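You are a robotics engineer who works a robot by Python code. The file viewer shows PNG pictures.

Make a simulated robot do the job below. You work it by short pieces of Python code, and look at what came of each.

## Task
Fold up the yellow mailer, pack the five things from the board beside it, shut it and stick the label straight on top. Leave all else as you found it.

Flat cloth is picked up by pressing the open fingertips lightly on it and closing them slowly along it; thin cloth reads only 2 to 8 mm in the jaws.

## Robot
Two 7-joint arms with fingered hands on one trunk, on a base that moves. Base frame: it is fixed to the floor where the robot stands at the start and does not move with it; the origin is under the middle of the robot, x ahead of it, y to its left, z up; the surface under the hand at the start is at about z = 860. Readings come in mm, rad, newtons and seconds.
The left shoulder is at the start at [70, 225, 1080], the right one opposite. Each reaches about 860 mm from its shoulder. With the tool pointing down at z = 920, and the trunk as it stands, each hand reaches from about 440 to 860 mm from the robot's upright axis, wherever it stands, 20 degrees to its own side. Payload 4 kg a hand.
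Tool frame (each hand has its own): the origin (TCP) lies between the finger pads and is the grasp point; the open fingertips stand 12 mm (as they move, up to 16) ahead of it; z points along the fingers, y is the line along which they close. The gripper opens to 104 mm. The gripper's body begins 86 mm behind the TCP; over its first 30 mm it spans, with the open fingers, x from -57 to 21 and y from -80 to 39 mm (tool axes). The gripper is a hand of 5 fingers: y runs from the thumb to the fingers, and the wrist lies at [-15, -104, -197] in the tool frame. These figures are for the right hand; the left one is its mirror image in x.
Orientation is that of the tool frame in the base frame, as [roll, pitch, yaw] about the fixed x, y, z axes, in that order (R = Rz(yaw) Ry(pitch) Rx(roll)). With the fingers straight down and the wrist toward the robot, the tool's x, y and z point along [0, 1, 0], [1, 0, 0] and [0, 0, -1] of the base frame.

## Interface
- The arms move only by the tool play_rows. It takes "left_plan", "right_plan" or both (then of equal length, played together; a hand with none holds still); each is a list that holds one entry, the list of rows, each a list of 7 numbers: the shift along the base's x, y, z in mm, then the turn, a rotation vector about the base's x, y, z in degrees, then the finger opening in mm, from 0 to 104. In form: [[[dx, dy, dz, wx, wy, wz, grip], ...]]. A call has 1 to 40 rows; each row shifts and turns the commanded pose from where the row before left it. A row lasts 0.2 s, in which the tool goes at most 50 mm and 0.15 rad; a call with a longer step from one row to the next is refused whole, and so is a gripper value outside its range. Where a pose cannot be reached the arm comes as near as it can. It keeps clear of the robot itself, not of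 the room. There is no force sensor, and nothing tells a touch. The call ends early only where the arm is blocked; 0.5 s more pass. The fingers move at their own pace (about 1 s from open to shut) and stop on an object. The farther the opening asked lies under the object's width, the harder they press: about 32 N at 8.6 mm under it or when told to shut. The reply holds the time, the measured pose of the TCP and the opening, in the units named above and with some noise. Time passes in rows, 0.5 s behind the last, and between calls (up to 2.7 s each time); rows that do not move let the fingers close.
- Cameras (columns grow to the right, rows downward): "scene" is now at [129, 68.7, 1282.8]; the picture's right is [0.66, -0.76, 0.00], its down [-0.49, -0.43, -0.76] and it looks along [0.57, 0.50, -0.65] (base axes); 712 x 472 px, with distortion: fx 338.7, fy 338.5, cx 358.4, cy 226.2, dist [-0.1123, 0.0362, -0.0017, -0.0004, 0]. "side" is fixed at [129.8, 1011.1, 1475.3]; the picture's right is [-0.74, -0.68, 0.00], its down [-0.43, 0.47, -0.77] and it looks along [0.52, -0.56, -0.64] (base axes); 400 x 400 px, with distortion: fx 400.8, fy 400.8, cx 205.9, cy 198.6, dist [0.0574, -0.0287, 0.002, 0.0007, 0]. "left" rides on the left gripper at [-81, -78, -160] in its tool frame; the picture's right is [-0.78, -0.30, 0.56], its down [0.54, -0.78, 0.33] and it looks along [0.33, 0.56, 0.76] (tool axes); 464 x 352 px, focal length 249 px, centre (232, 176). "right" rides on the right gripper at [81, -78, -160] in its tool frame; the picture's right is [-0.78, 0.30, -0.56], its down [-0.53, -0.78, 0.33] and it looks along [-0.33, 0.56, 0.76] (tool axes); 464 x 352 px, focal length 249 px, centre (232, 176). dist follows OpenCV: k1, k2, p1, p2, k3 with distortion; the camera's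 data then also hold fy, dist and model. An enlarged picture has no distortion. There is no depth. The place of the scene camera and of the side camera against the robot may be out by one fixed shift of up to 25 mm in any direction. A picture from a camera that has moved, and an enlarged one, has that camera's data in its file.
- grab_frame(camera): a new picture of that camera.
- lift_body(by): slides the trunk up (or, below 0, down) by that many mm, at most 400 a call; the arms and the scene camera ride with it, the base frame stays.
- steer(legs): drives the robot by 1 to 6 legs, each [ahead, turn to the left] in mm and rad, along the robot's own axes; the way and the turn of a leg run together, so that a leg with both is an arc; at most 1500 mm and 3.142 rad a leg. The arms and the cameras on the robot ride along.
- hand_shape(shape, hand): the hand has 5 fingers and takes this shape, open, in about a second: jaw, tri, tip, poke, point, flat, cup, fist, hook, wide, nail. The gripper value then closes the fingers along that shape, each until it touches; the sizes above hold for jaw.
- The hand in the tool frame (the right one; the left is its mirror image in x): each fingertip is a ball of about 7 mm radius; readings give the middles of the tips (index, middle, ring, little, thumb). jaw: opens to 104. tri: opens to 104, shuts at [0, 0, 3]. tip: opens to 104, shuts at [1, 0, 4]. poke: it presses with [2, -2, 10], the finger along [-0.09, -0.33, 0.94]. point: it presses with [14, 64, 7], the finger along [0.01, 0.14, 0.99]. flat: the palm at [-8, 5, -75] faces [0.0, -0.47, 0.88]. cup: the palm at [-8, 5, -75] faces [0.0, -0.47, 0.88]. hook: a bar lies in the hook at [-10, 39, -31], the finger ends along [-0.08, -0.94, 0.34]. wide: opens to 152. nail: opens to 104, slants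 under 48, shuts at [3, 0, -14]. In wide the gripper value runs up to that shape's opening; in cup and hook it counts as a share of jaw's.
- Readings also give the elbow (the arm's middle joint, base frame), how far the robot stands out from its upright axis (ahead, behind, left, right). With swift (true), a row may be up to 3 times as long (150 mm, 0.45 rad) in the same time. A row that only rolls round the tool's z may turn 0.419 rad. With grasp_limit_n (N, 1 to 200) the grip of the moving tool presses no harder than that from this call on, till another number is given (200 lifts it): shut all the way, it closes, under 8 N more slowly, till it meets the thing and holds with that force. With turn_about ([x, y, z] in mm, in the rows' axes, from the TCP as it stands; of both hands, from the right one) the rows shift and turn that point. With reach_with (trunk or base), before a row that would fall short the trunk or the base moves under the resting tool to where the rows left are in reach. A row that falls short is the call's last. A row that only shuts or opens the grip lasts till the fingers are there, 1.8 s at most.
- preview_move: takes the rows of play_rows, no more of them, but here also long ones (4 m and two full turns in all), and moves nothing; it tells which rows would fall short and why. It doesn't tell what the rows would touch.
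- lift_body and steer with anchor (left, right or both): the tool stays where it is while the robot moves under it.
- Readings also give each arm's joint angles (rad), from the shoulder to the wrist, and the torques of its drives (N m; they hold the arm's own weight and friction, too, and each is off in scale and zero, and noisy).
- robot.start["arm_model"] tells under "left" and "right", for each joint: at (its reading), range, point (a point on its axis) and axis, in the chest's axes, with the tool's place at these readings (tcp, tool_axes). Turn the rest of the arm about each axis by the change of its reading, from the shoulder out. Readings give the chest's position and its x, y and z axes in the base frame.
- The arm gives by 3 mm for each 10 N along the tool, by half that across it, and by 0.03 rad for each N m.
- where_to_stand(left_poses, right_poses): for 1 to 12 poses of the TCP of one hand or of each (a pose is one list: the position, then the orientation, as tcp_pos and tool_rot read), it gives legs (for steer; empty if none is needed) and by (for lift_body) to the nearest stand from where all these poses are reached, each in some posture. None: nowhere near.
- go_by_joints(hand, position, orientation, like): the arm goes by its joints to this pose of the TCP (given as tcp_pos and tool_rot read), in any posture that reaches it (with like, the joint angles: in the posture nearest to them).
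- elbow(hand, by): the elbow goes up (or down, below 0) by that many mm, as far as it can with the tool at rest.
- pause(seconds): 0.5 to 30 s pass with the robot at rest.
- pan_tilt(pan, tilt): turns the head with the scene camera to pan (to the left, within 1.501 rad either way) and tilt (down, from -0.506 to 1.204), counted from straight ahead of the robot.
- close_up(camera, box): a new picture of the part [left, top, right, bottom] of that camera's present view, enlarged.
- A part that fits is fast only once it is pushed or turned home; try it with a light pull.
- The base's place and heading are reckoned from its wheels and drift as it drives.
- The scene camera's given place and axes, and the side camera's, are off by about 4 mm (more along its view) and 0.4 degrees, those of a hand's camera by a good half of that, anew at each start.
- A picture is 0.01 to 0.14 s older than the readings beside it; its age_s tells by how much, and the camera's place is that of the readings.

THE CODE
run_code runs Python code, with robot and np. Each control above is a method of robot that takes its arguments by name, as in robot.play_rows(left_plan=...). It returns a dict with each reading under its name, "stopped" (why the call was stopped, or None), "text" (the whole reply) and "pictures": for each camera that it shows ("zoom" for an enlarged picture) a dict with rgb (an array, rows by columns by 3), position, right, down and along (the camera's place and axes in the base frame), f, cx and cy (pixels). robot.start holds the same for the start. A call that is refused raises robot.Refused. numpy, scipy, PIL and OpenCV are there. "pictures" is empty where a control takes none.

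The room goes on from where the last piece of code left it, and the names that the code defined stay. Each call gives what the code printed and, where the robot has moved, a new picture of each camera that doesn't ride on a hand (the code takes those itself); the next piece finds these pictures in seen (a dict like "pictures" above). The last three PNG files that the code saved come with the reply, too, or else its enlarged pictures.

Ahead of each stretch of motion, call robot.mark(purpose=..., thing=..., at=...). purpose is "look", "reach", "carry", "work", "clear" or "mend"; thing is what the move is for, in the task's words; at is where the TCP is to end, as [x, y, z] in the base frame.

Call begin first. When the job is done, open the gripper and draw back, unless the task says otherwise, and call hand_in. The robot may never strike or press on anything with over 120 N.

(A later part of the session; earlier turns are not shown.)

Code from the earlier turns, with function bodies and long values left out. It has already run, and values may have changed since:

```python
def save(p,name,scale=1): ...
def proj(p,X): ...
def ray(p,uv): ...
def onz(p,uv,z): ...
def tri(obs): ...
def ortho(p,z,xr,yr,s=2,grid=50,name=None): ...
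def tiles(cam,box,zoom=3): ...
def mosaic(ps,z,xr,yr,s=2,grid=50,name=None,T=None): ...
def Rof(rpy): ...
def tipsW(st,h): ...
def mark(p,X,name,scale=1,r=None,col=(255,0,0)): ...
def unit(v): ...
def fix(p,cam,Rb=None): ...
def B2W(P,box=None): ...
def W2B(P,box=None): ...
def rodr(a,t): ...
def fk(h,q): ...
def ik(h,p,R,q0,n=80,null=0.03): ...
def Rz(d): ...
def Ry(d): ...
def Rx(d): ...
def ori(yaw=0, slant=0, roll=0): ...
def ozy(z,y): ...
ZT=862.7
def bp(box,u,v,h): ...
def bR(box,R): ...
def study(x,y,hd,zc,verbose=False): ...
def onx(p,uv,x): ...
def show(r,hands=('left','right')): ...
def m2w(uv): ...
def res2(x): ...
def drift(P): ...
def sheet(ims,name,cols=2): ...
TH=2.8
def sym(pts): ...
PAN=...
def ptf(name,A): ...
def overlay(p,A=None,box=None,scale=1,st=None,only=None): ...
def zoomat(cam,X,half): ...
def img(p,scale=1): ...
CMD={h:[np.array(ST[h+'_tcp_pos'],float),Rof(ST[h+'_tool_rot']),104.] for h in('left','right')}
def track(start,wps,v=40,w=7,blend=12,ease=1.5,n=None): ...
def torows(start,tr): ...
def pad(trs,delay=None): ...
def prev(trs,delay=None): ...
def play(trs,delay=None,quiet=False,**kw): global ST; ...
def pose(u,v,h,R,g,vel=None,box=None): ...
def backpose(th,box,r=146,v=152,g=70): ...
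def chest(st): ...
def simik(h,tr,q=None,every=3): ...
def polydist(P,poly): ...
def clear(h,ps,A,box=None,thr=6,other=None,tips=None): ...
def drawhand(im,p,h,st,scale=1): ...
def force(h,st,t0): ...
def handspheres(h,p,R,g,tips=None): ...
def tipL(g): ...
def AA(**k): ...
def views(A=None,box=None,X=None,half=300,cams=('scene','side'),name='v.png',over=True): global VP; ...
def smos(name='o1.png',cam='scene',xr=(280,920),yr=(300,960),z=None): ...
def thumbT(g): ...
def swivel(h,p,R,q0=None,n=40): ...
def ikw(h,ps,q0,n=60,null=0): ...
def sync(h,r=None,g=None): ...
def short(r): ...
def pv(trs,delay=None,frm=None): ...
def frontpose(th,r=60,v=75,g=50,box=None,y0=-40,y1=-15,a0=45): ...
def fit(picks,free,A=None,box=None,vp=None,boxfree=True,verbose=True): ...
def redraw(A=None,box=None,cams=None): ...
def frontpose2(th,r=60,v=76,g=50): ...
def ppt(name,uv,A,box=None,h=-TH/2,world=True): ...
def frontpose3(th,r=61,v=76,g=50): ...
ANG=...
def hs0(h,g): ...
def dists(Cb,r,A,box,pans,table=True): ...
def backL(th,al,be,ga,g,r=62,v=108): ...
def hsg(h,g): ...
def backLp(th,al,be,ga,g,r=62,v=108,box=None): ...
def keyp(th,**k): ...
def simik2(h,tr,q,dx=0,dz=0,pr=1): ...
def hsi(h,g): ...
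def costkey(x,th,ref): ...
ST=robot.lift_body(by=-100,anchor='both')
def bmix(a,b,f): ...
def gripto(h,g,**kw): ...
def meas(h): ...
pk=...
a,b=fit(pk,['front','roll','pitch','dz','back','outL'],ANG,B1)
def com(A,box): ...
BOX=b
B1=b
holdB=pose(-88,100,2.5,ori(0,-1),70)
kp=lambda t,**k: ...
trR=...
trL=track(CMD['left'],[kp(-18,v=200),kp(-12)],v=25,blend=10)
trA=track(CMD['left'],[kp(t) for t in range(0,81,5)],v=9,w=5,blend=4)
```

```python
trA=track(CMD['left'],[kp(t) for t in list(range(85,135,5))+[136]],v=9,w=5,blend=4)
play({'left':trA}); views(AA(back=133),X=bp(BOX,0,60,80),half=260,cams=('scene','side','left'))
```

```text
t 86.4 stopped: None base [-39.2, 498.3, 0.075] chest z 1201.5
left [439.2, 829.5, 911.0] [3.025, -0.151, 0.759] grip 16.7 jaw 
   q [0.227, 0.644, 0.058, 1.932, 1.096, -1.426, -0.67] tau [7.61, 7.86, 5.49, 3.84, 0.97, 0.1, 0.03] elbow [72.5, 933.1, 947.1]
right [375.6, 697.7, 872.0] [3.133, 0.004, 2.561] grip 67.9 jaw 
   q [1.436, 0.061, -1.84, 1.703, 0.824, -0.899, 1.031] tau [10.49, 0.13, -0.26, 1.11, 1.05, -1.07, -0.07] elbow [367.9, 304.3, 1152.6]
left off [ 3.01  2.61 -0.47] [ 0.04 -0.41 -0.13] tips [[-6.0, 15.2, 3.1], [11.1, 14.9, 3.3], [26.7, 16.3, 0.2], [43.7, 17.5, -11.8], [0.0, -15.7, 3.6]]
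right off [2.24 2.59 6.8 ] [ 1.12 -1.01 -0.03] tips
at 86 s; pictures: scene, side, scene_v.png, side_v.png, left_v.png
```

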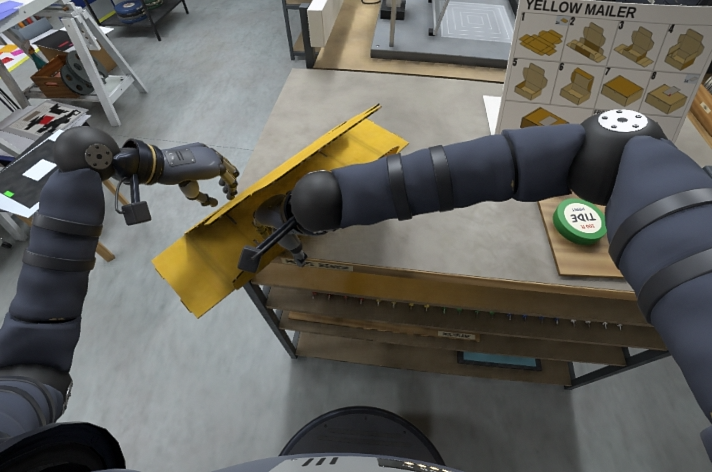

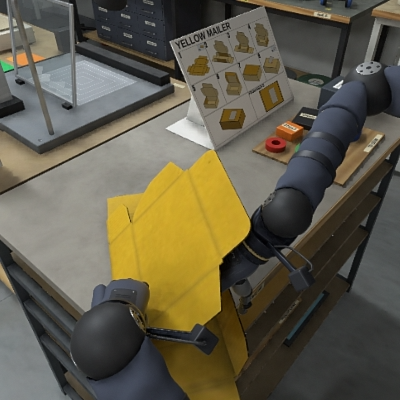

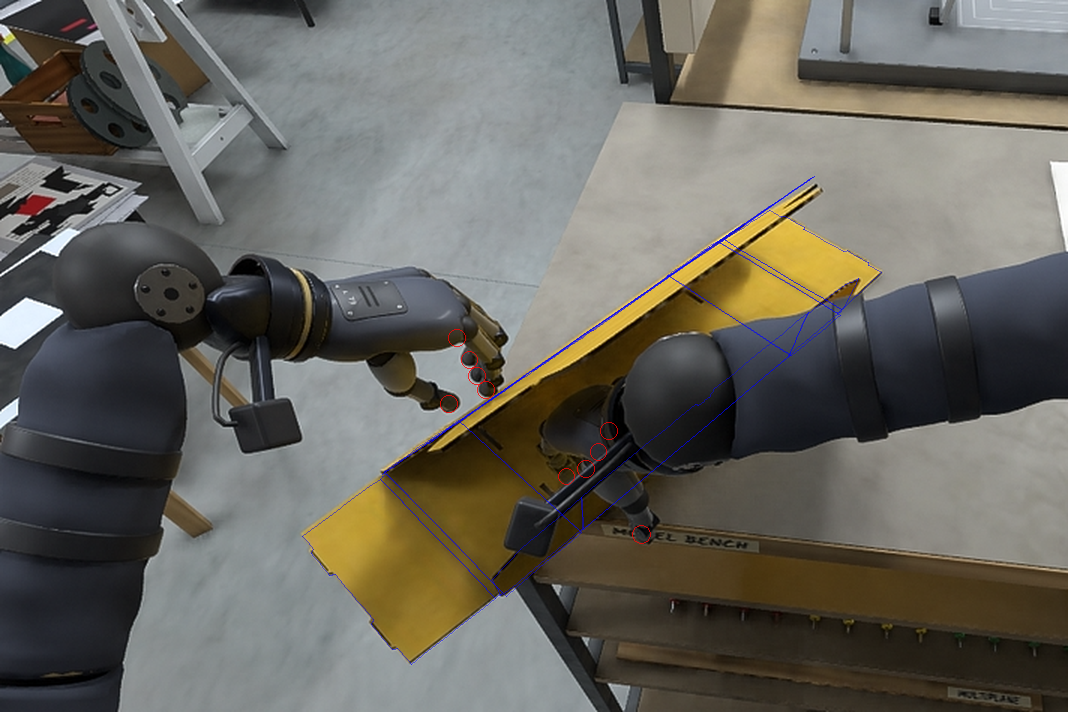

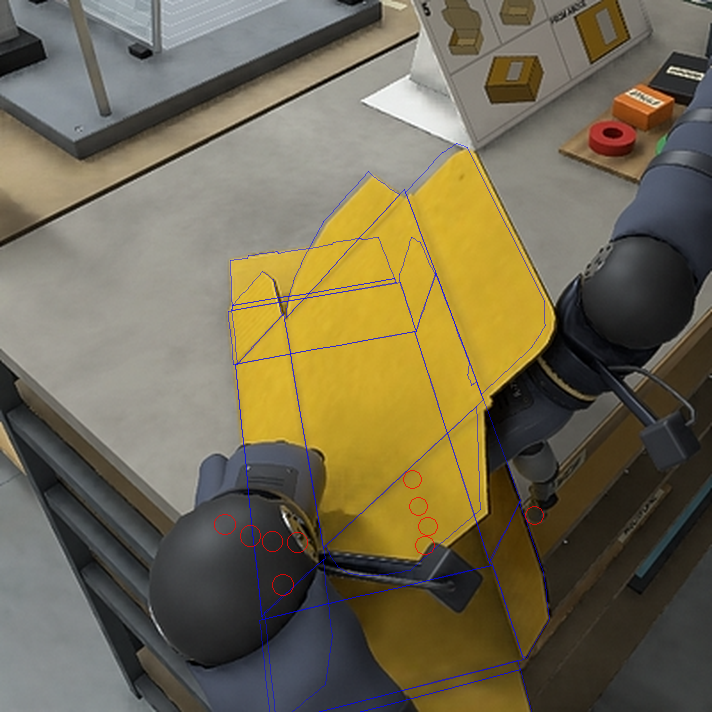

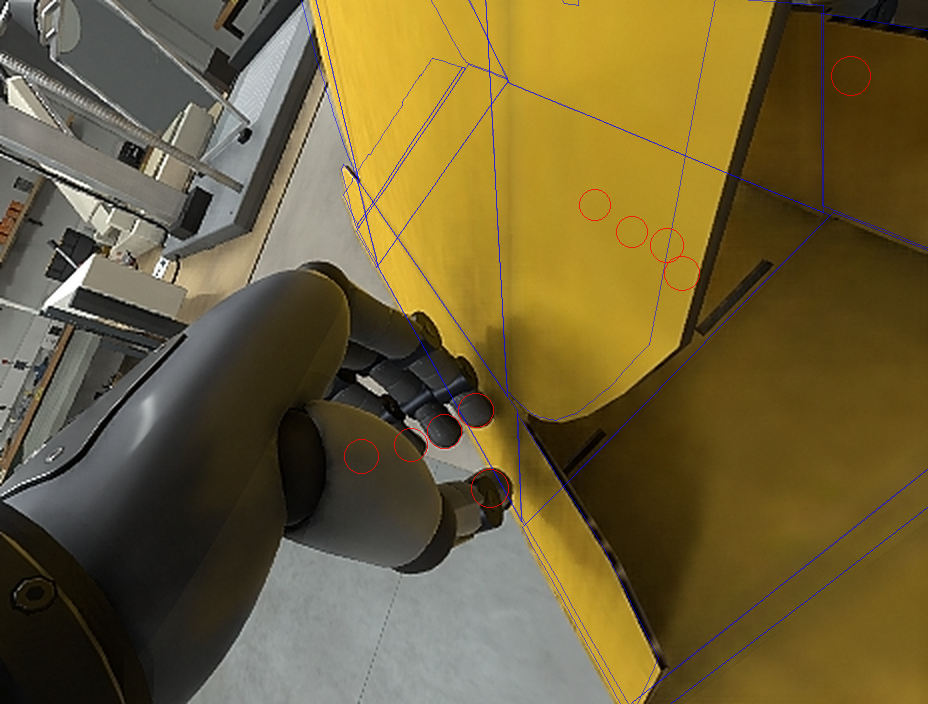

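```python
ANG.update(back=70,lid=-2)
def earpose(h,name,eps,A,R,g=16,rad=56,up=34,off=8.6,tip=None,box=None):
    """index tip on the ear's outer face; R in the box frame"""
    s=1 if name[-1]=='L' else -1; su=1 if name[1]=='b' else -1; a=dict(A);a[name]=eps
    X=ppt(name,(su*(84.3+up),s*(125.4+rad)),a,h=-TH/2-off,world=False)
    t=np.array([-6 if h=='left' else 6,g/2+7,4.]) if tip is None else tip
    return pose(*(X-R@t),R,g,box=box)
holdC=pose(0,-32,2.5,ori(18,0),104)
def ebLp(e,A=None): return earpose('left','ebL',e,A or ANG,ori(np.interp(e,[0,60,135],[-103,-92,-50]),np.interp(e,[0,70,135],[52,48,38])),up=np.interp(e,[0,135],[44,34]))
for e in(-12,0,20,45,70,90,110,135): print(e,clear('left',ebLp(e),AA(ebL=max(0,e)),thr=4,other=holdC))
trL=track(CMD['left'],[kp(t) for t in(120,100,80,66)]+[kp(56,v=140),ebLp(-16)],v=16,w=7,blend=6)
for i,p in enumerate(trL[8:]): print(i+8,clear('left',p,ANG,thr=4))
trR=track(CMD['right'],[pose(-88,98,30,ori(0,0),74,20),pose(-80,70,98,ori(4,0),80),pose(-10,-20,100,ori(15,0),100),pose(0,-32,40,ori(18,0),104),pose(0,-32,13,ori(18,0),104,20),holdC+(7,)],blend=8,ease=1)
for i,p in enumerate(trR[:-2]): 
    s=clear('right',p,ANG,thr=6)
    if s: print('R',i,s)
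print(len(trL),len(trR)); ok=pv({'left':trL+track(trL[-1],[ebLp(e) for e in range(0,136,15)],v=14),'right':trR},{'right':8})
```

```text
-12 ebL/index:3.9
0 ebL/index:-6.3 ebL/indextip:-5.3
20 ebL/index:-5.1 ebL/indextip:-3.9
45 ebL/index:-2.1 ebL/indextip:-1.6
70 ebL/index:0.3 ebL/indextip:0.4
90 ebL/indextip:0.4 ebL/index:1.6
110 ebL/indextip:0.4 ebL/middletip:2.1 ebL/index:2.8
135 ebL/middletip:-0.9 ebL/indextip:0.4 ebL/ringtip:1.3 ebL/middle:2.5 ebL/index:3.8
8 back/indextip:2.1
9 
10 
11 
12 
13 
14 
15 
16 
17 
R 0 floor/middletip:0.3 floor/indextip:0.8 floor/ringtip:4.8 front/thenar:3.5 TABLE/middletip:3.0 TABLE/indextip:3.5
R 9 floor/middletip:3.4 floor/indextip:3.9 floor/thumbtip:3.9
18 12
32 rows; every row is in reach left
at 86 s; pictures: scene, side
```

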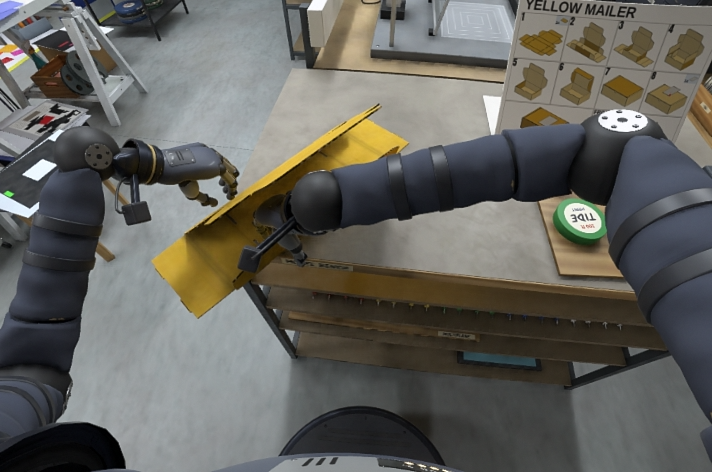

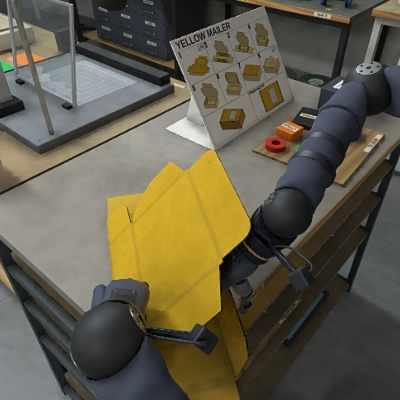

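```python
robot.mark(purpose='reach',thing="the yellow mailer's left back ear",at=list(trL[-1][0].round()))
play({'left':trL,'right':trR},{'right':8}); views(X=bp(BOX,30,40,70),half=270,cams=('scene','side','right'))
```

```text
t 90.9 stopped: None base [-39.2, 498.3, 0.075] chest z 1200.3
left [420.3, 926.6, 883.7] [2.233, -0.001, 0.764] grip 15.9 jaw 
   q [0.136, 0.452, 0.592, 1.288, 1.838, -1.532, -1.478] tau [8.35, 10.55, 4.36, 5.17, 1.36, 0.09, 0.08] elbow [52.2, 888.4, 914.7]
right [531.4, 698.6, 871.6] [3.118, 0.006, 2.877] grip 101.7 jaw 
   q [1.346, -0.019, -1.644, 0.972, 1.618, -0.738, -0.323] tau [13.2, -1.02, 0.83, 0.82, -0.41, -0.48, -0.02] elbow [358.8, 328.4, 1125.9]
left off [ 0.58  0.93 -1.48] [-0.   -0.08  0.01] tips [[-6.0, 15.2, 3.1], [11.1, 14.9, 3.3], [26.7, 16.3, 0.2], [43.7, 17.5, -11.8], [0.0, -15.7, 3.6]]
right off [-0.6   2.23  6.4 ] [ 1.21 -0.69  0.08] tips [[5.9, 57.2, 3.7], [-10.5, 57.2, 3.3], [-28.0, 58.5, 0.6], [-44.2, 57.0, -18.5], [-0.1, -60.2, 1.1]]
at 91 s; pictures: scene, side, scene_v.png, side_v.png, right_v.png
```

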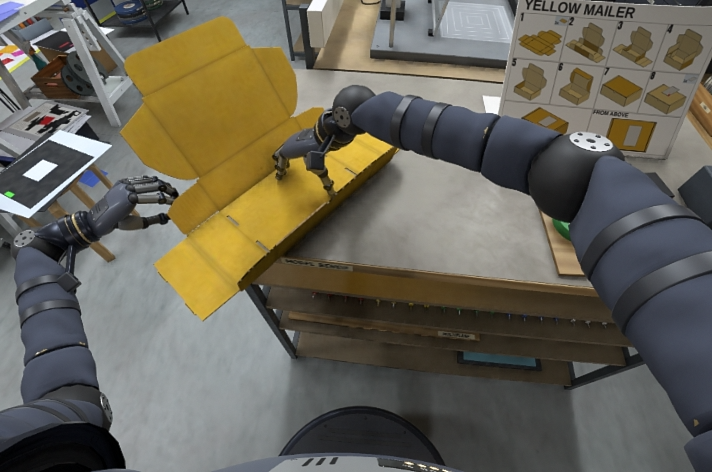

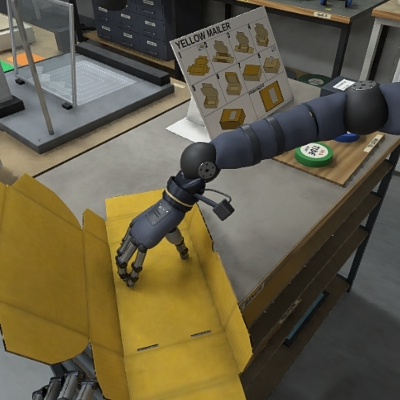

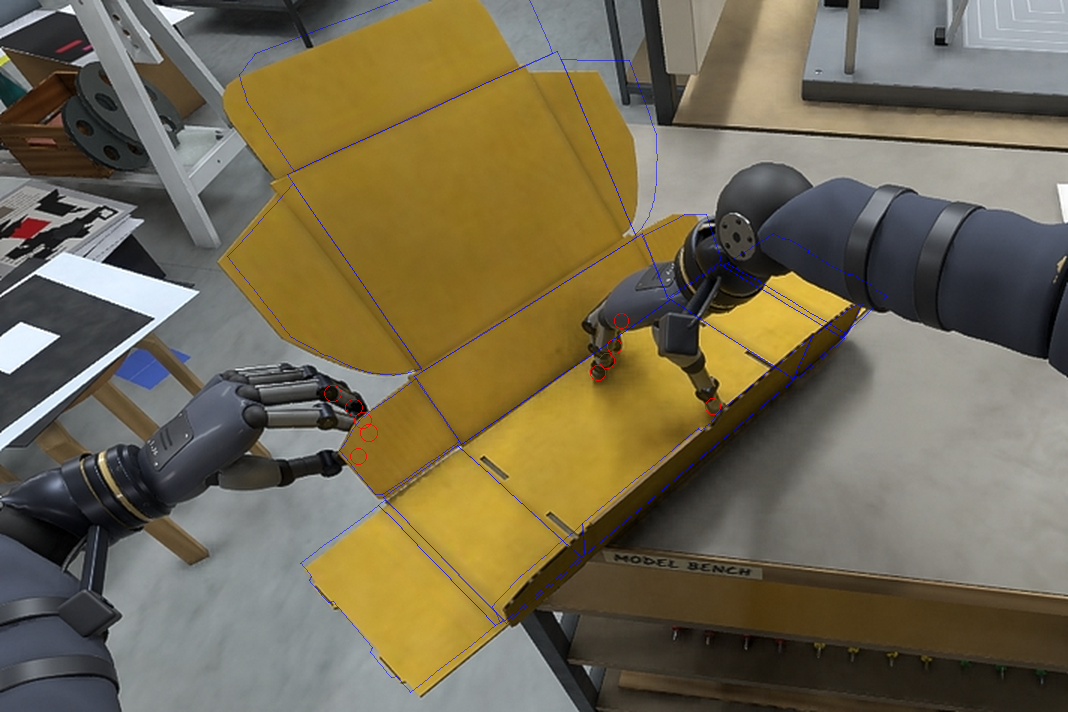

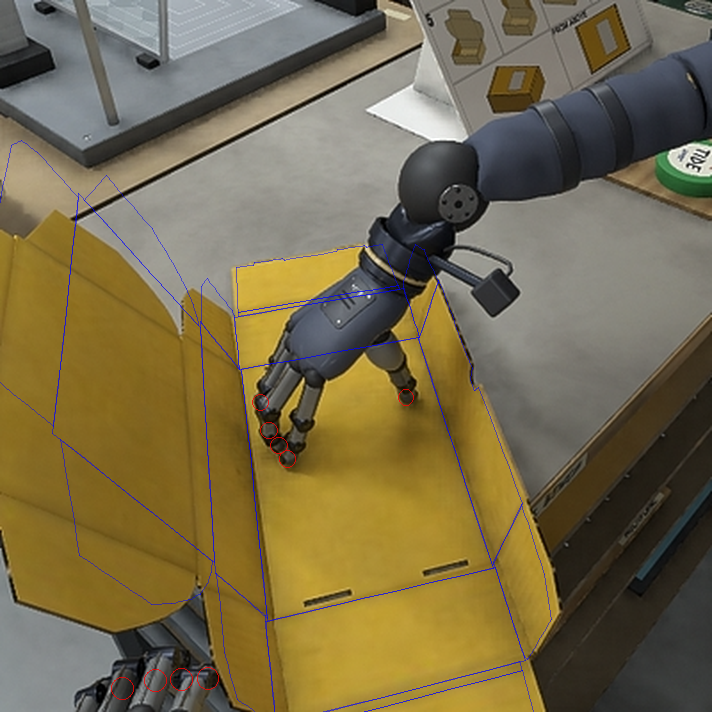

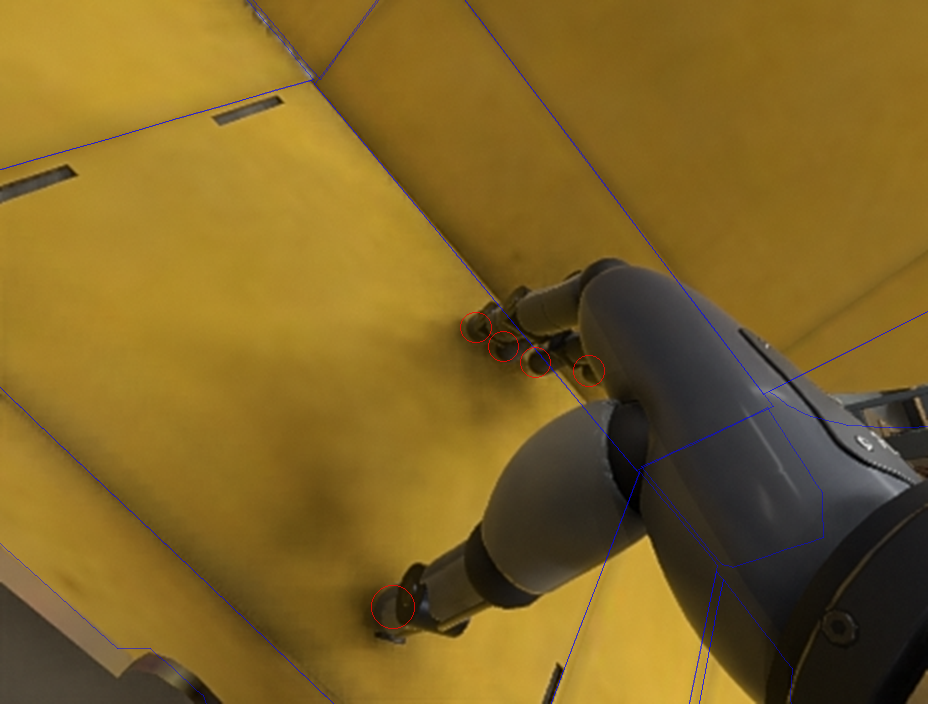

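```python
pk=[('scene',(420,697),'inL',(-78.4,280),0),('scene',(306,570),'inL',(78.4,280),0),('scene',(218,261),'flL',(293.3,181.4),0),('scene',(597,71),'flR',(293.3,-181.4),0),('scene',(503,609),'efL',(-139.4,205.4)),('scene',(495,467),'floor',(44.6,122.2),0),('scene',(339,452),'ebL',(139.4,205.4)),('scene',(272,183),'lid',(322.3,118)),('scene',(410,376),'back',(157.8,126)),
('side',(328,598),'floor',(44.6,122.2),0),('side',(445,568),'floor',(-44.6,122.2),0),('side',(231,268),'inR',(78.4,-280),0),('side',(192,290),'ebR',(139.4,-205.4)),('side',(58,211),'flR',(293.3,-181.4)),('side',(15,601),'flL',(293.3,181.4)),('side',(106,631),'flL',(229.5,181.4)),('side',(562,607),'efL',(-152,180)),
('right',(248,110),'floor',(44.6,122.2),0),('right',(131,651),'front',(-157.6,10.5))]
ANG,BOX=fit(pk,['front','back','lid'],AA(back=58))
redraw(); print(clear('left',meas('left'),ANG,thr=8))
```

```text
box [505.42 711.99] 58.04 {'front': 73.7, 'back': 54.7, 'lid': 0.8} res mm [ 1.08  1.91  1.55  1.48  1.12  0.86  1.02  1.9   2.    0.63  0.21  0.81  2.32  2.88  0.35  3.86 27.15  1.12  3.47]
ebL/index:-2.7 ebL/indextip:-0.6
at 91 s; pictures: scene_v.png, side_v.png, right_v.png
```

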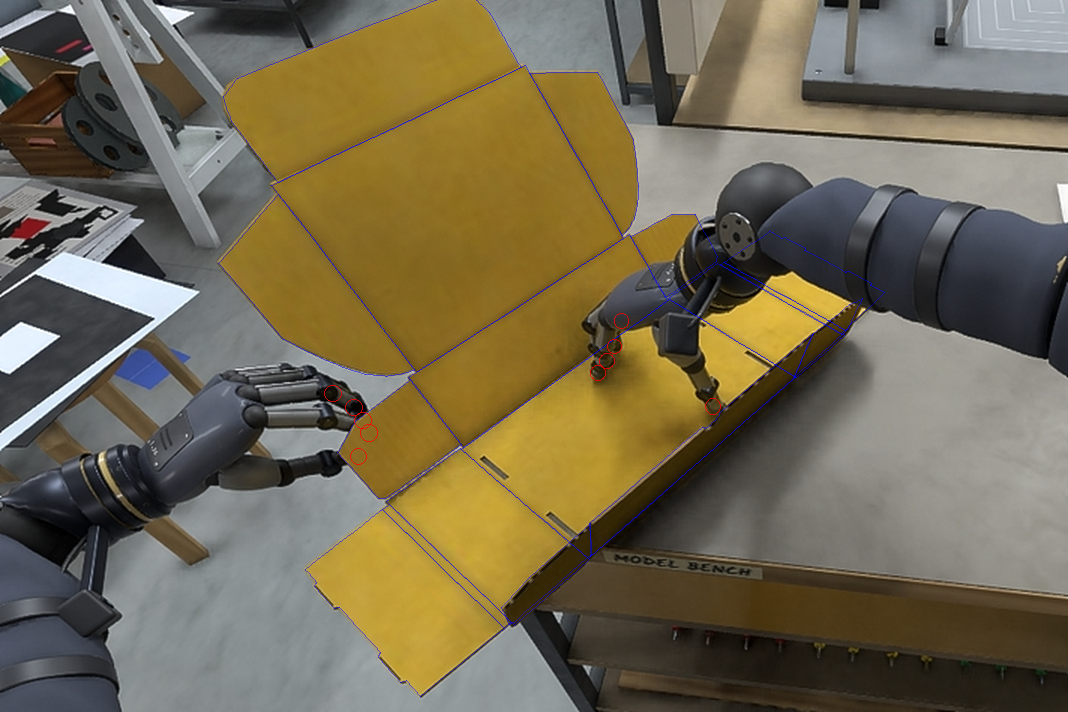

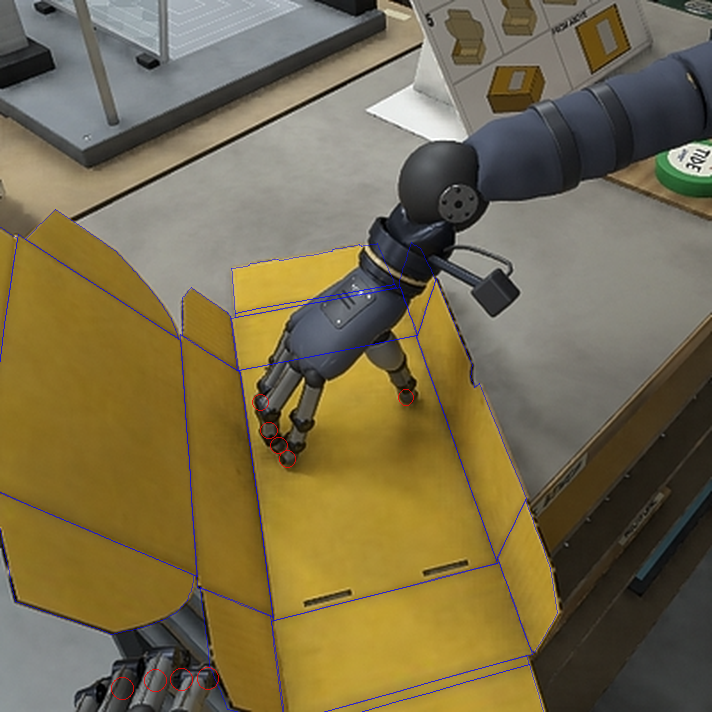

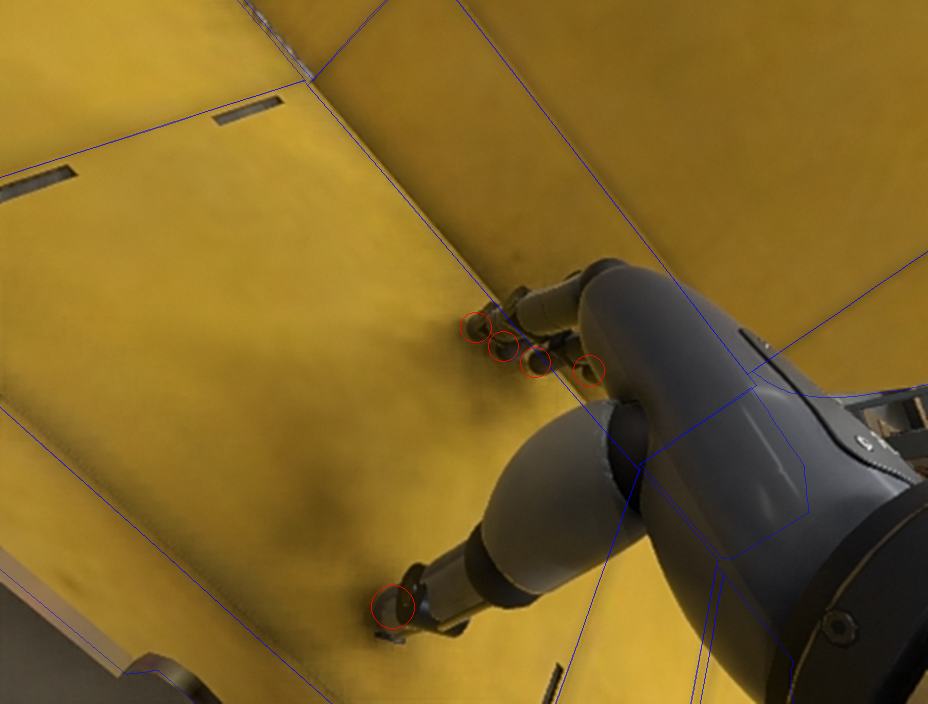

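```python
ANG.update(lid=0,front=73.5,back=55,dz=0,roll=0,pitch=0)
def ebLp(e): return earpose('left','ebL',e,AA(back=np.interp(e,[0,40,135],[57,63,57])),ori(np.interp(e,[0,60,135],[-103,-92,-52]),np.interp(e,[0,70,135],[52,50,40])),up=np.interp(e,[0,60,135],[44,38,34]),rad=58)
def only(s,*skip): return ' '.join(x for x in s.split() if not x.startswith(skip))
for e in(0,15,30,45,70,90,110,140): print(e,clear('left',ebLp(e),AA(back=58,ebL=e),thr=3,other=CMD['right']),'|50:',only(clear('left',ebLp(e),AA(back=48,ebL=e),thr=6),'ebL'),'|78:',only(clear('left',ebLp(e),AA(back=78,ebL=e),thr=6),'ebL'))
trA=track(CMD['left'],[ebLp(e) for e in range(5,141,9)],v=14,w=6,blend=4); pv({'left':trA})
```

```text
0 ebL/index:-8.0 ebL/indextip:-7.5 |50:  |78: 
15 ebL/index:-8.0 ebL/indextip:-7.5 |50:  |78: 
30 ebL/index:-8.2 ebL/indextip:-7.5 ebL/middle:1.8 |50:  |78: 
45 ebL/index:-6.8 ebL/indextip:-5.9 ebL/middle:1.9 |50:  |78: 
70 ebL/index:-0.9 ebL/indextip:-0.4 |50:  |78: 
90 ebL/indextip:0.4 ebL/index:2.2 |50:  |78: flL/little:0.4 flL/littletip:0.9
110 ebL/indextip:0.6 ebL/middletip:2.3 |50:  |78: flL/littletip:-0.3 flL/little:0.5
140 ebL/middletip:-2.4 ebL/ringtip:-0.7 ebL/indextip:0.0 |50:  |78: back/littletip:-7.0 back/ringtip:-3.7 back/ring:-0.6 back/little:4.4 lid/little:-2.3 lid/littletip:-2.0 lid/ring:-0.6 lid/ringtip:-0.1 flL/littletip:-7.2 flL/little:-6.5 flL/ring:3.4 flL/ringtip:3.9
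15 rows; every row is in reach left
at 92 s; pictures: scene, side
```

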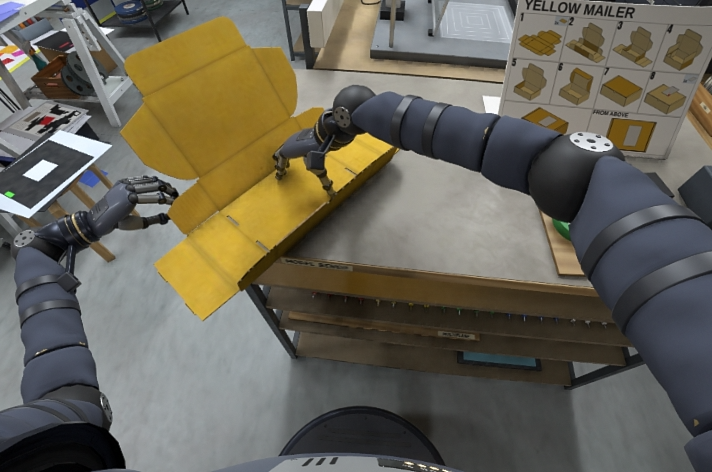

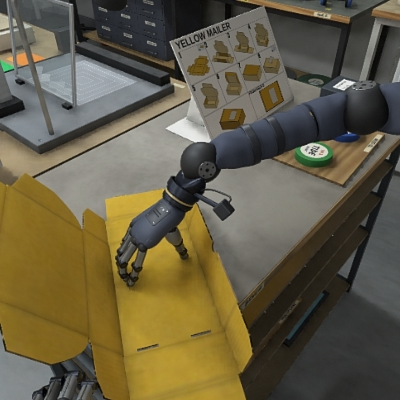

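```python
trA=track(CMD['left'],[ebLp(e) for e in range(10,137,9)],v=14,w=6,blend=4)
robot.mark(purpose='work',thing="the yellow mailer's left back ear",at=list(trA[-1][0].round()))
play({'left':trA}); views(AA(ebL=134),X=bp(BOX,30,100,50),half=170,cams=('scene','side','right'))
```

```text
t 95.3 stopped: None base [-39.2, 498.3, 0.075] chest z 1199.7
left [449.8, 819.9, 909.4] [2.442, 0.0, 1.676] grip 14.8 jaw 
   q [-0.168, -0.023, 0.255, 2.203, 0.342, -0.723, -0.291] tau [4.69, 1.94, 2.38, 6.08, 0.45, 1.1, -0.02] elbow [-29.6, 724.2, 871.7]
right [533.5, 699.3, 872.6] [3.122, 0.008, 2.874] grip 93.8 jaw 
   q [1.349, -0.024, -1.644, 0.965, 1.618, -0.744, -0.321] tau [12.69, -0.79, 0.28, 1.0, -0.22, -1.05, -0.11] elbow [358.1, 331.5, 1123.5]
left off [1.27 1.8  0.85] [ 0.01 -0.08 -0.01] tips [[-6.0, 15.2, 3.1], [11.1, 14.9, 3.3], [26.7, 16.3, 0.2], [43.7, 17.5, -11.8], [0.0, -15.7, 3.6]]
right off [1.5  2.93 7.4 ] [ 0.96 -0.74 -0.09] tips
at 96 s; pictures: scene, side, scene_v.png, side_v.png, right_v.png
```

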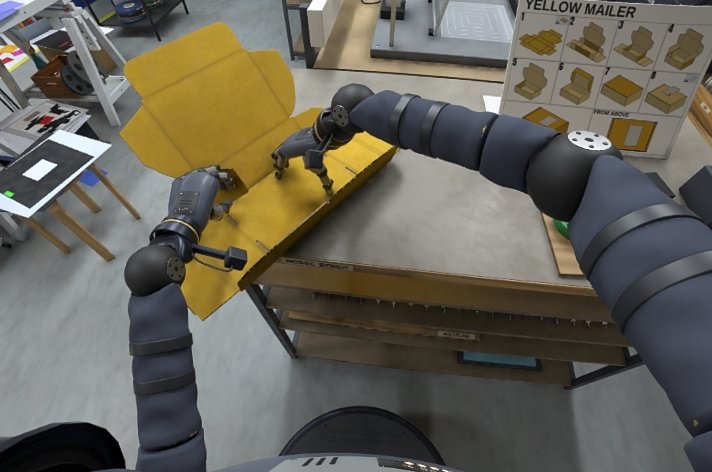

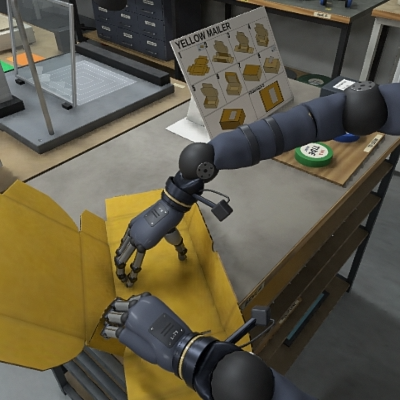

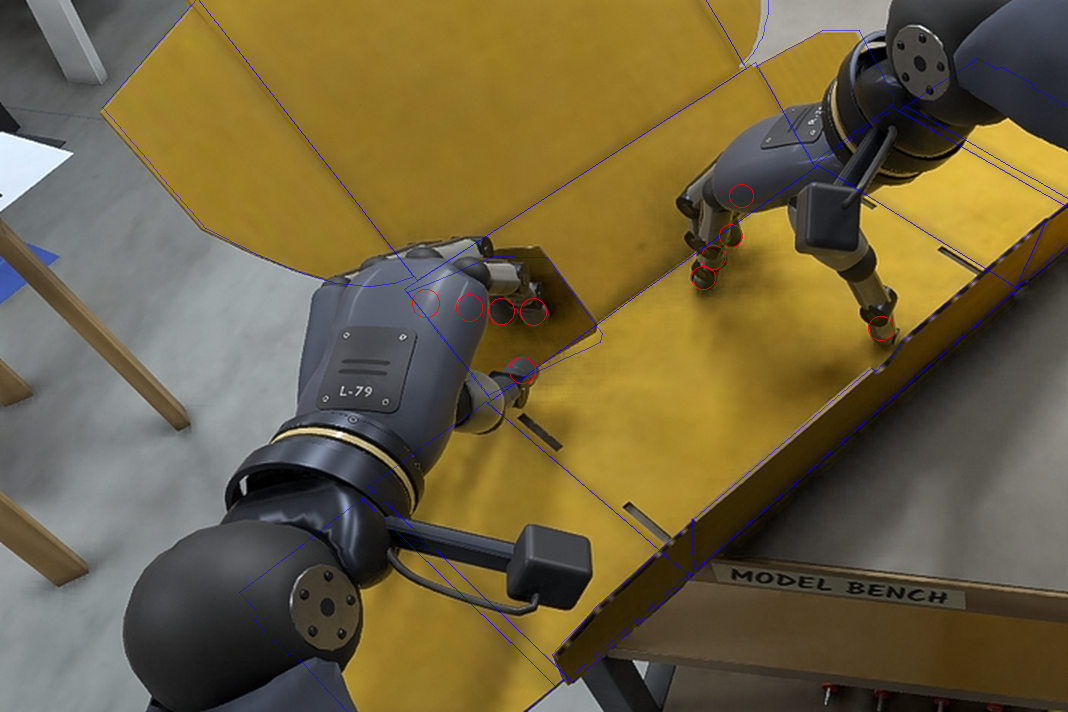

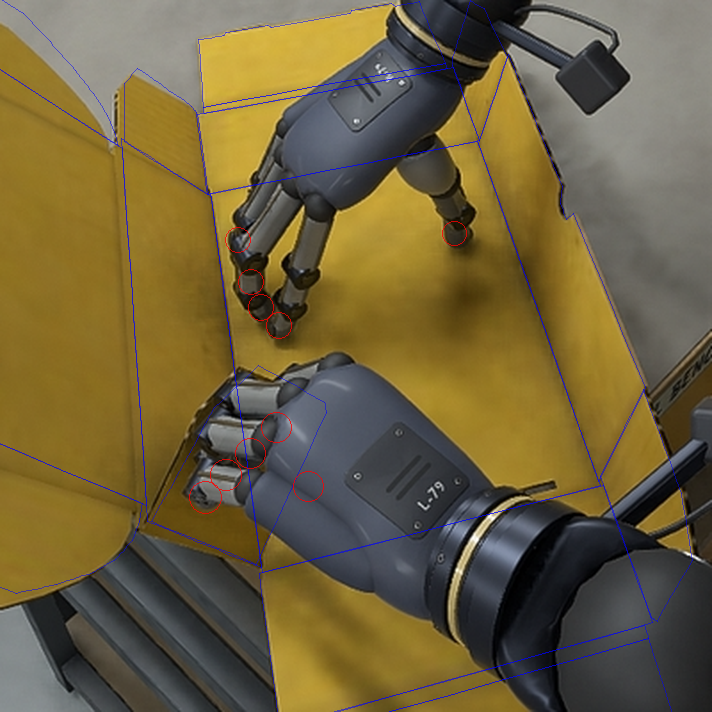

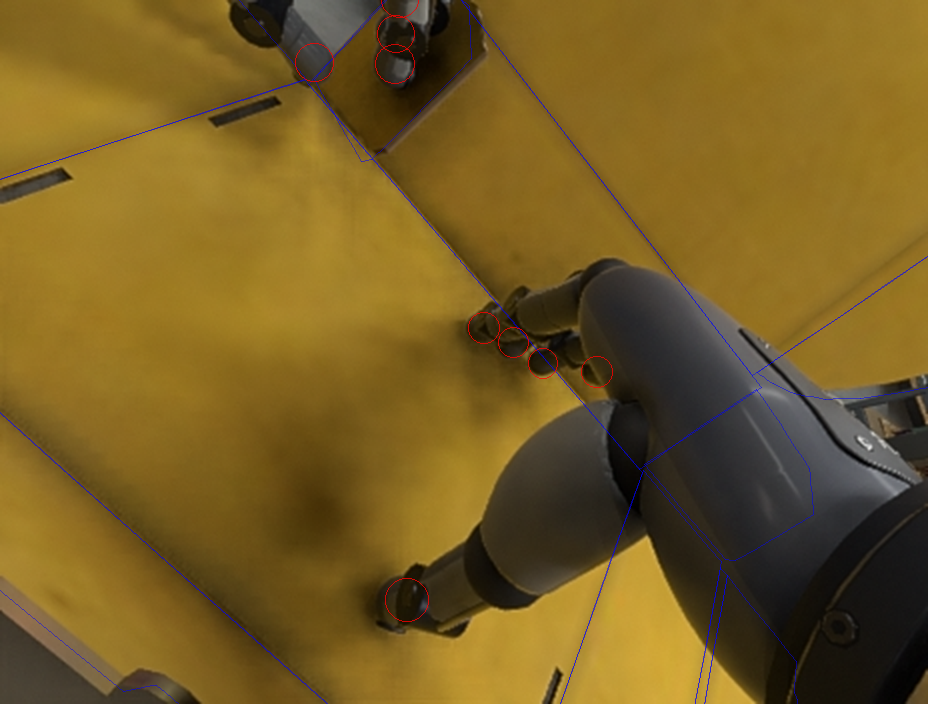

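```python
ANG.update(ebL=72,back=54)
def efLp(e,h0=-60,h1=-80,sl=8,g=50): return earpose('left','efL',e,AA(front=np.interp(e,[0,40,135],[75,80,70])),ori(np.interp(e,[0,135],[h0,h1]),sl),g=g,rad=58,up=38,off=9,tip=thumbT(g))
for h0,h1,sl in[(-55,-75,8),(-65,-85,10),(-70,-90,20)]:
    print(h0,h1,sl)
    for e in(-16,0,30,60,90,115,137): print('  ',e,clear('left',efLp(e,h0,h1,sl),AA(efL=max(0,e),front=76),thr=4,other=meas('right')))
    for dz in(0,100): print(' dz',dz); simik2('left',[efLp(e,h0,h1,sl) for e in(-16,60,137)],np.array(ST['left_joint angles']),0,dz)
```

```text
-55 -75 8
   -16 front/indextip:-0.5 efL/indextip:0.1
   0 efL/thumb:0.0 efL/thumbtip:0.8
   30 efL/thumbtip:-1.5 efL/thumb:2.0
   60 efL/thumbtip:-0.5
   90 efL/thumbtip:0.1
   115 efL/thumbtip:-1.0
   137 efL/thumbtip:-3.0 OTHER thenar/middle:26.7
 dz 0
   0 [-0.17  0.18 -0.2   2.49 -0.04 -1.6   0.25] 48.0 0.02 elbow [-34. 781. 876.]
   1 [ 0.03  0.59 -0.13  2.41  0.43 -1.48  0.38] 0.0 0.1 elbow [ 21. 912. 925.]
   2 [ 0.37  0.7  -0.47  2.22  0.57 -1.35  0.44] 0.0 0.3 elbow [101. 942. 967.]
 dz 100
   0 [-0.37  0.19 -0.2   2.34 -0.1  -1.17  0.28] 0.0 0.18 elbow [-98. 780. 990.]
   1 [-0.18  0.48 -0.15  2.23  0.28 -1.16  0.25] 0.0 0.29 elbow [ -37.  875. 1007.]
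   2 [ 0.11  0.53 -0.38  2.05  0.41 -1.14  0.22] 0.0 0.46 elbow [  45.  891. 1015.]
-65 -85 10
   -16 front/indextip:-7.2 front/index:-5.5 efL/indextip:0.4 efL/index:2.7
   0 efL/thumb:-1.3 efL/thumbtip:-0.3
   30 efL/thumbtip:-1.5 efL/thumb:1.7
   60 efL/thumbtip:-0.5
   90 efL/thumbtip:0.1
   115 efL/thumbtip:-1.0
   137 efL/thumbtip:-3.0 OTHER cam/palm:25.4
 dz 0
   0 [-0.2   0.29 -0.15  2.49  0.16 -1.49  0.18] 51.4 0.02 elbow [-43. 816. 885.]
   1 [-0.01  0.68 -0.1   2.39  0.6  -1.33  0.26] 0.0 0.12 elbow [ 10. 934. 942.]
   2 [ 0.35  0.75 -0.44  2.19  0.73 -1.23  0.25] 0.0 0.32 elbow [ 92. 953. 974.]
 dz 100
   0 [-0.4   0.23 -0.15  2.33  0.09 -1.08  0.09] 0.0 0.18 elbow [-105.  791.  995.]
   1 [-0.2   0.52 -0.11  2.21  0.47 -1.06  0.05] 0.0 0.31 elbow [ -42.  888. 1014.]
   2 [ 0.11  0.57 -0.35  2.03  0.59 -1.05  0.01] 0.0 0.48 elbow [  42.  903. 1022.]
-70 -90 20
   -16 front/index:-8.0 front/indextip:-7.5 front/middletip:1.9 efL/index:-1.3 efL/indextip:-0.8 efL/middletip:1.9
   0 front/indextip:2.1 efL/thumb:-0.5 efL/thumbtip:0.5 efL/indextip:2.2
   30 efL/thumbtip:-1.5
   60 efL/thumbtip:-0.5
   90 efL/thumbtip:0.1
   115 efL/thumbtip:-1.0
   137 efL/thumbtip:-3.0 OTHER cam/palm:27.8
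 dz 0
   0 [-0.39  0.28 -0.06  2.49  0.25 -1.17  0.04] 74.5 0.02 elbow [-101.  811.  898.]
   1 [-0.19  0.6   0.06  2.41  0.69 -1.1   0.03] 0.0 0.1 elbow [-39. 913. 930.]
   2 [ 0.15  0.68 -0.24  2.22  0.8  -1.05  0.01] 0.0 0.29 elbow [ 48. 937. 947.]
 dz 100
   0 [-0.53  0.21 -0.07  2.33  0.25 -0.79 -0.11] 0.0 0.19 elbow [-144.  785. 1010.]
   1 [-0.32  0.54 -0.04  2.2   0.62 -0.79 -0.13] 0.0 0.31 elbow [ -77.  892. 1025.]
   2 [-0.01  0.6  -0.28  2.03  0.76 -0.81 -0.19] 0.0 0.48 elbow [   9.  911. 1025.]
at 96 s; pictures: none, as the robot has not moved
```

```python
robot.mark(purpose='reach',thing="the yellow mailer's left front ear",at=list(efLp(-14)[0].round()))
ST=robot.lift_body(by=100,anchor='both'); show(ST)
K=dict(h0=-50,h1=-78,sl=8,g=58)
e0=efLp(-16,**K); b0=W2B(e0[0])-[0,0,ZT]
trL=track(CMD['left'],[ebLp(115),ebLp(90),ebLp(66),pose(0,195,85,ori(-72,32),35),pose(b0[0],b0[1]+4,100,ori(-52,10),58),e0+(20,)],v=24,w=7,blend=8)
for i,p in enumerate(trL): print(i,clear('left',p,ANG,thr=6,other=meas('right')))
trA=track(e0,[efLp(e,**K) for e in range(0,136,9)],v=14,w=6,blend=4)
pv({'left':trL+trA})
```

```text
t 98.1 stopped: None base [-39.2, 498.3, 0.075] chest z 1297.7
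left [449.9, 819.6, 909.1] [2.442, -0.001, 1.675] grip 15.8 jaw 
   q [-0.253, 0.035, 0.188, 1.936, 0.445, -0.374, -0.372] tau [4.93, 1.38, 3.0, 6.72, 0.25, 1.07, 0.12] elbow [-56.0, 743.3, 972.0]
right [533.6, 699.7, 872.8] [3.114, 0.008, 2.876] grip 93.9 jaw 
   q [1.162, -0.129, -1.642, 0.693, 1.674, -0.644, -0.578] tau [11.33, -0.1, -1.14, 0.4, -0.69, -1.31, -0.07] elbow [330.9, 361.7, 1168.4]
0 ebL/thumb:-10.7 ebL/littletip:-2.3 ebL/thumbtip:-1.1 ebL/little:3.6
1 ebL/thumbtip:-8.3 ebL/thumb:-7.8 ebL/littletip:-7.0 ebL/little:2.5 ebL/ringtip:4.4 ebL/ring:5.2
2 ebL/thumbtip:-7.5 ebL/ringtip:-3.7 ebL/ring:-3.7 ebL/littletip:-1.1 ebL/little:4.8
3 ebL/ring:-6.3 ebL/ringtip:-5.8 ebL/middle:-3.0 ebL/middletip:-2.2 ebL/thumbtip:2.0 ebL/index:4.0
4 ebL/index:-8.4 ebL/indextip:-6.4 ebL/middle:-5.3 ebL/middletip:-4.8 ebL/ring:3.5 ebL/ringtip:4.0
5 ebL/index:0.7 ebL/indextip:1.2 ebL/middle:5.6
6 ebL/indextip:2.9 ebL/index:4.9
7 
8 
9 
10 
11 
12 
13 
14 
15 
16 
17 
31 rows; every row is in reach left
at 99 s; pictures: scene, side
```

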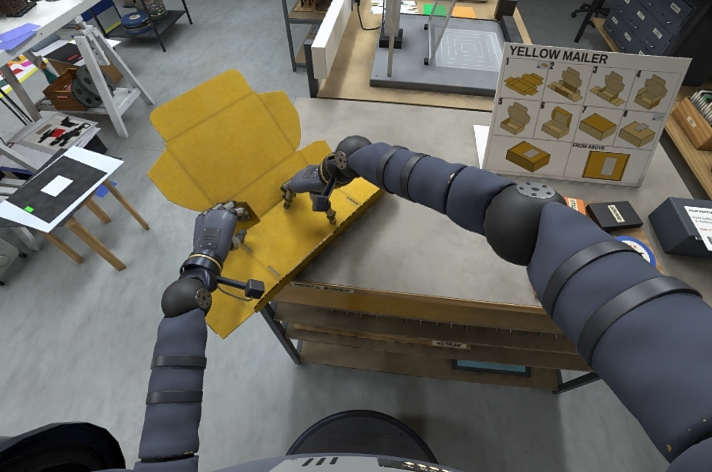

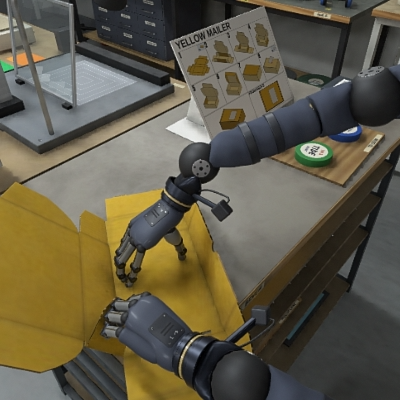

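```python
r=play({'left':trL},quiet=True)
if not r['stopped']:
    robot.mark(purpose='work',thing="the yellow mailer's left front ear",at=list(trA[-1][0].round()))
    play({'left':trA})
views(AA(efL=134),X=bp(BOX,-10,100,50),half=170,cams=('scene','side','right'))
```

```text
left off [-0.24  2.43 -0.05] [ 0.02 -0.17 -0.3 ] tips [[-5.3, 35.9, 3.7], [11.1, 36.3, 4.2], [26.6, 35.3, -0.2], [42.4, 38.5, -11.6], [1.1, -36.7, 3.3]]
right off [1.2  4.43 8.8 ] [ 1.13 -0.78  0.14] tips 
t 108.5 stopped: None base [-39.2, 498.3, 0.075] chest z 1299.7
left [436.0, 705.0, 922.6] [2.995, -0.001, 1.222] grip 57.3 jaw 
   q [0.093, 0.436, -0.278, 2.032, 0.454, -1.168, 0.038] tau [8.5, 2.81, 5.21, 5.07, 0.13, 0.97, 0.11] elbow [43.3, 866.9, 1003.3]
right [533.2, 700.7, 874.0] [3.117, 0.008, 2.878] grip 93.6 jaw 
   q [1.159, -0.134, -1.639, 0.681, 1.677, -0.646, -0.588] tau [10.83, -0.8, -0.41, 0.58, -0.39, -1.26, -0.05] elbow [333.1, 366.0, 1168.2]
left off [1.5  2.1  1.07] [-0.08 -0.39 -0.03] tips [[-5.3, 35.9, 3.7], [11.1, 36.3, 4.2], [26.6, 35.3, -0.2], [42.4, 38.5, -11.6], [-0.1, -35.3, 2.5]]
right off [1.2  4.33 8.8 ] [ 1.24 -0.81  0.14] tips
at 109 s; pictures: scene, side, scene_v.png, side_v.png, right_v.png
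```

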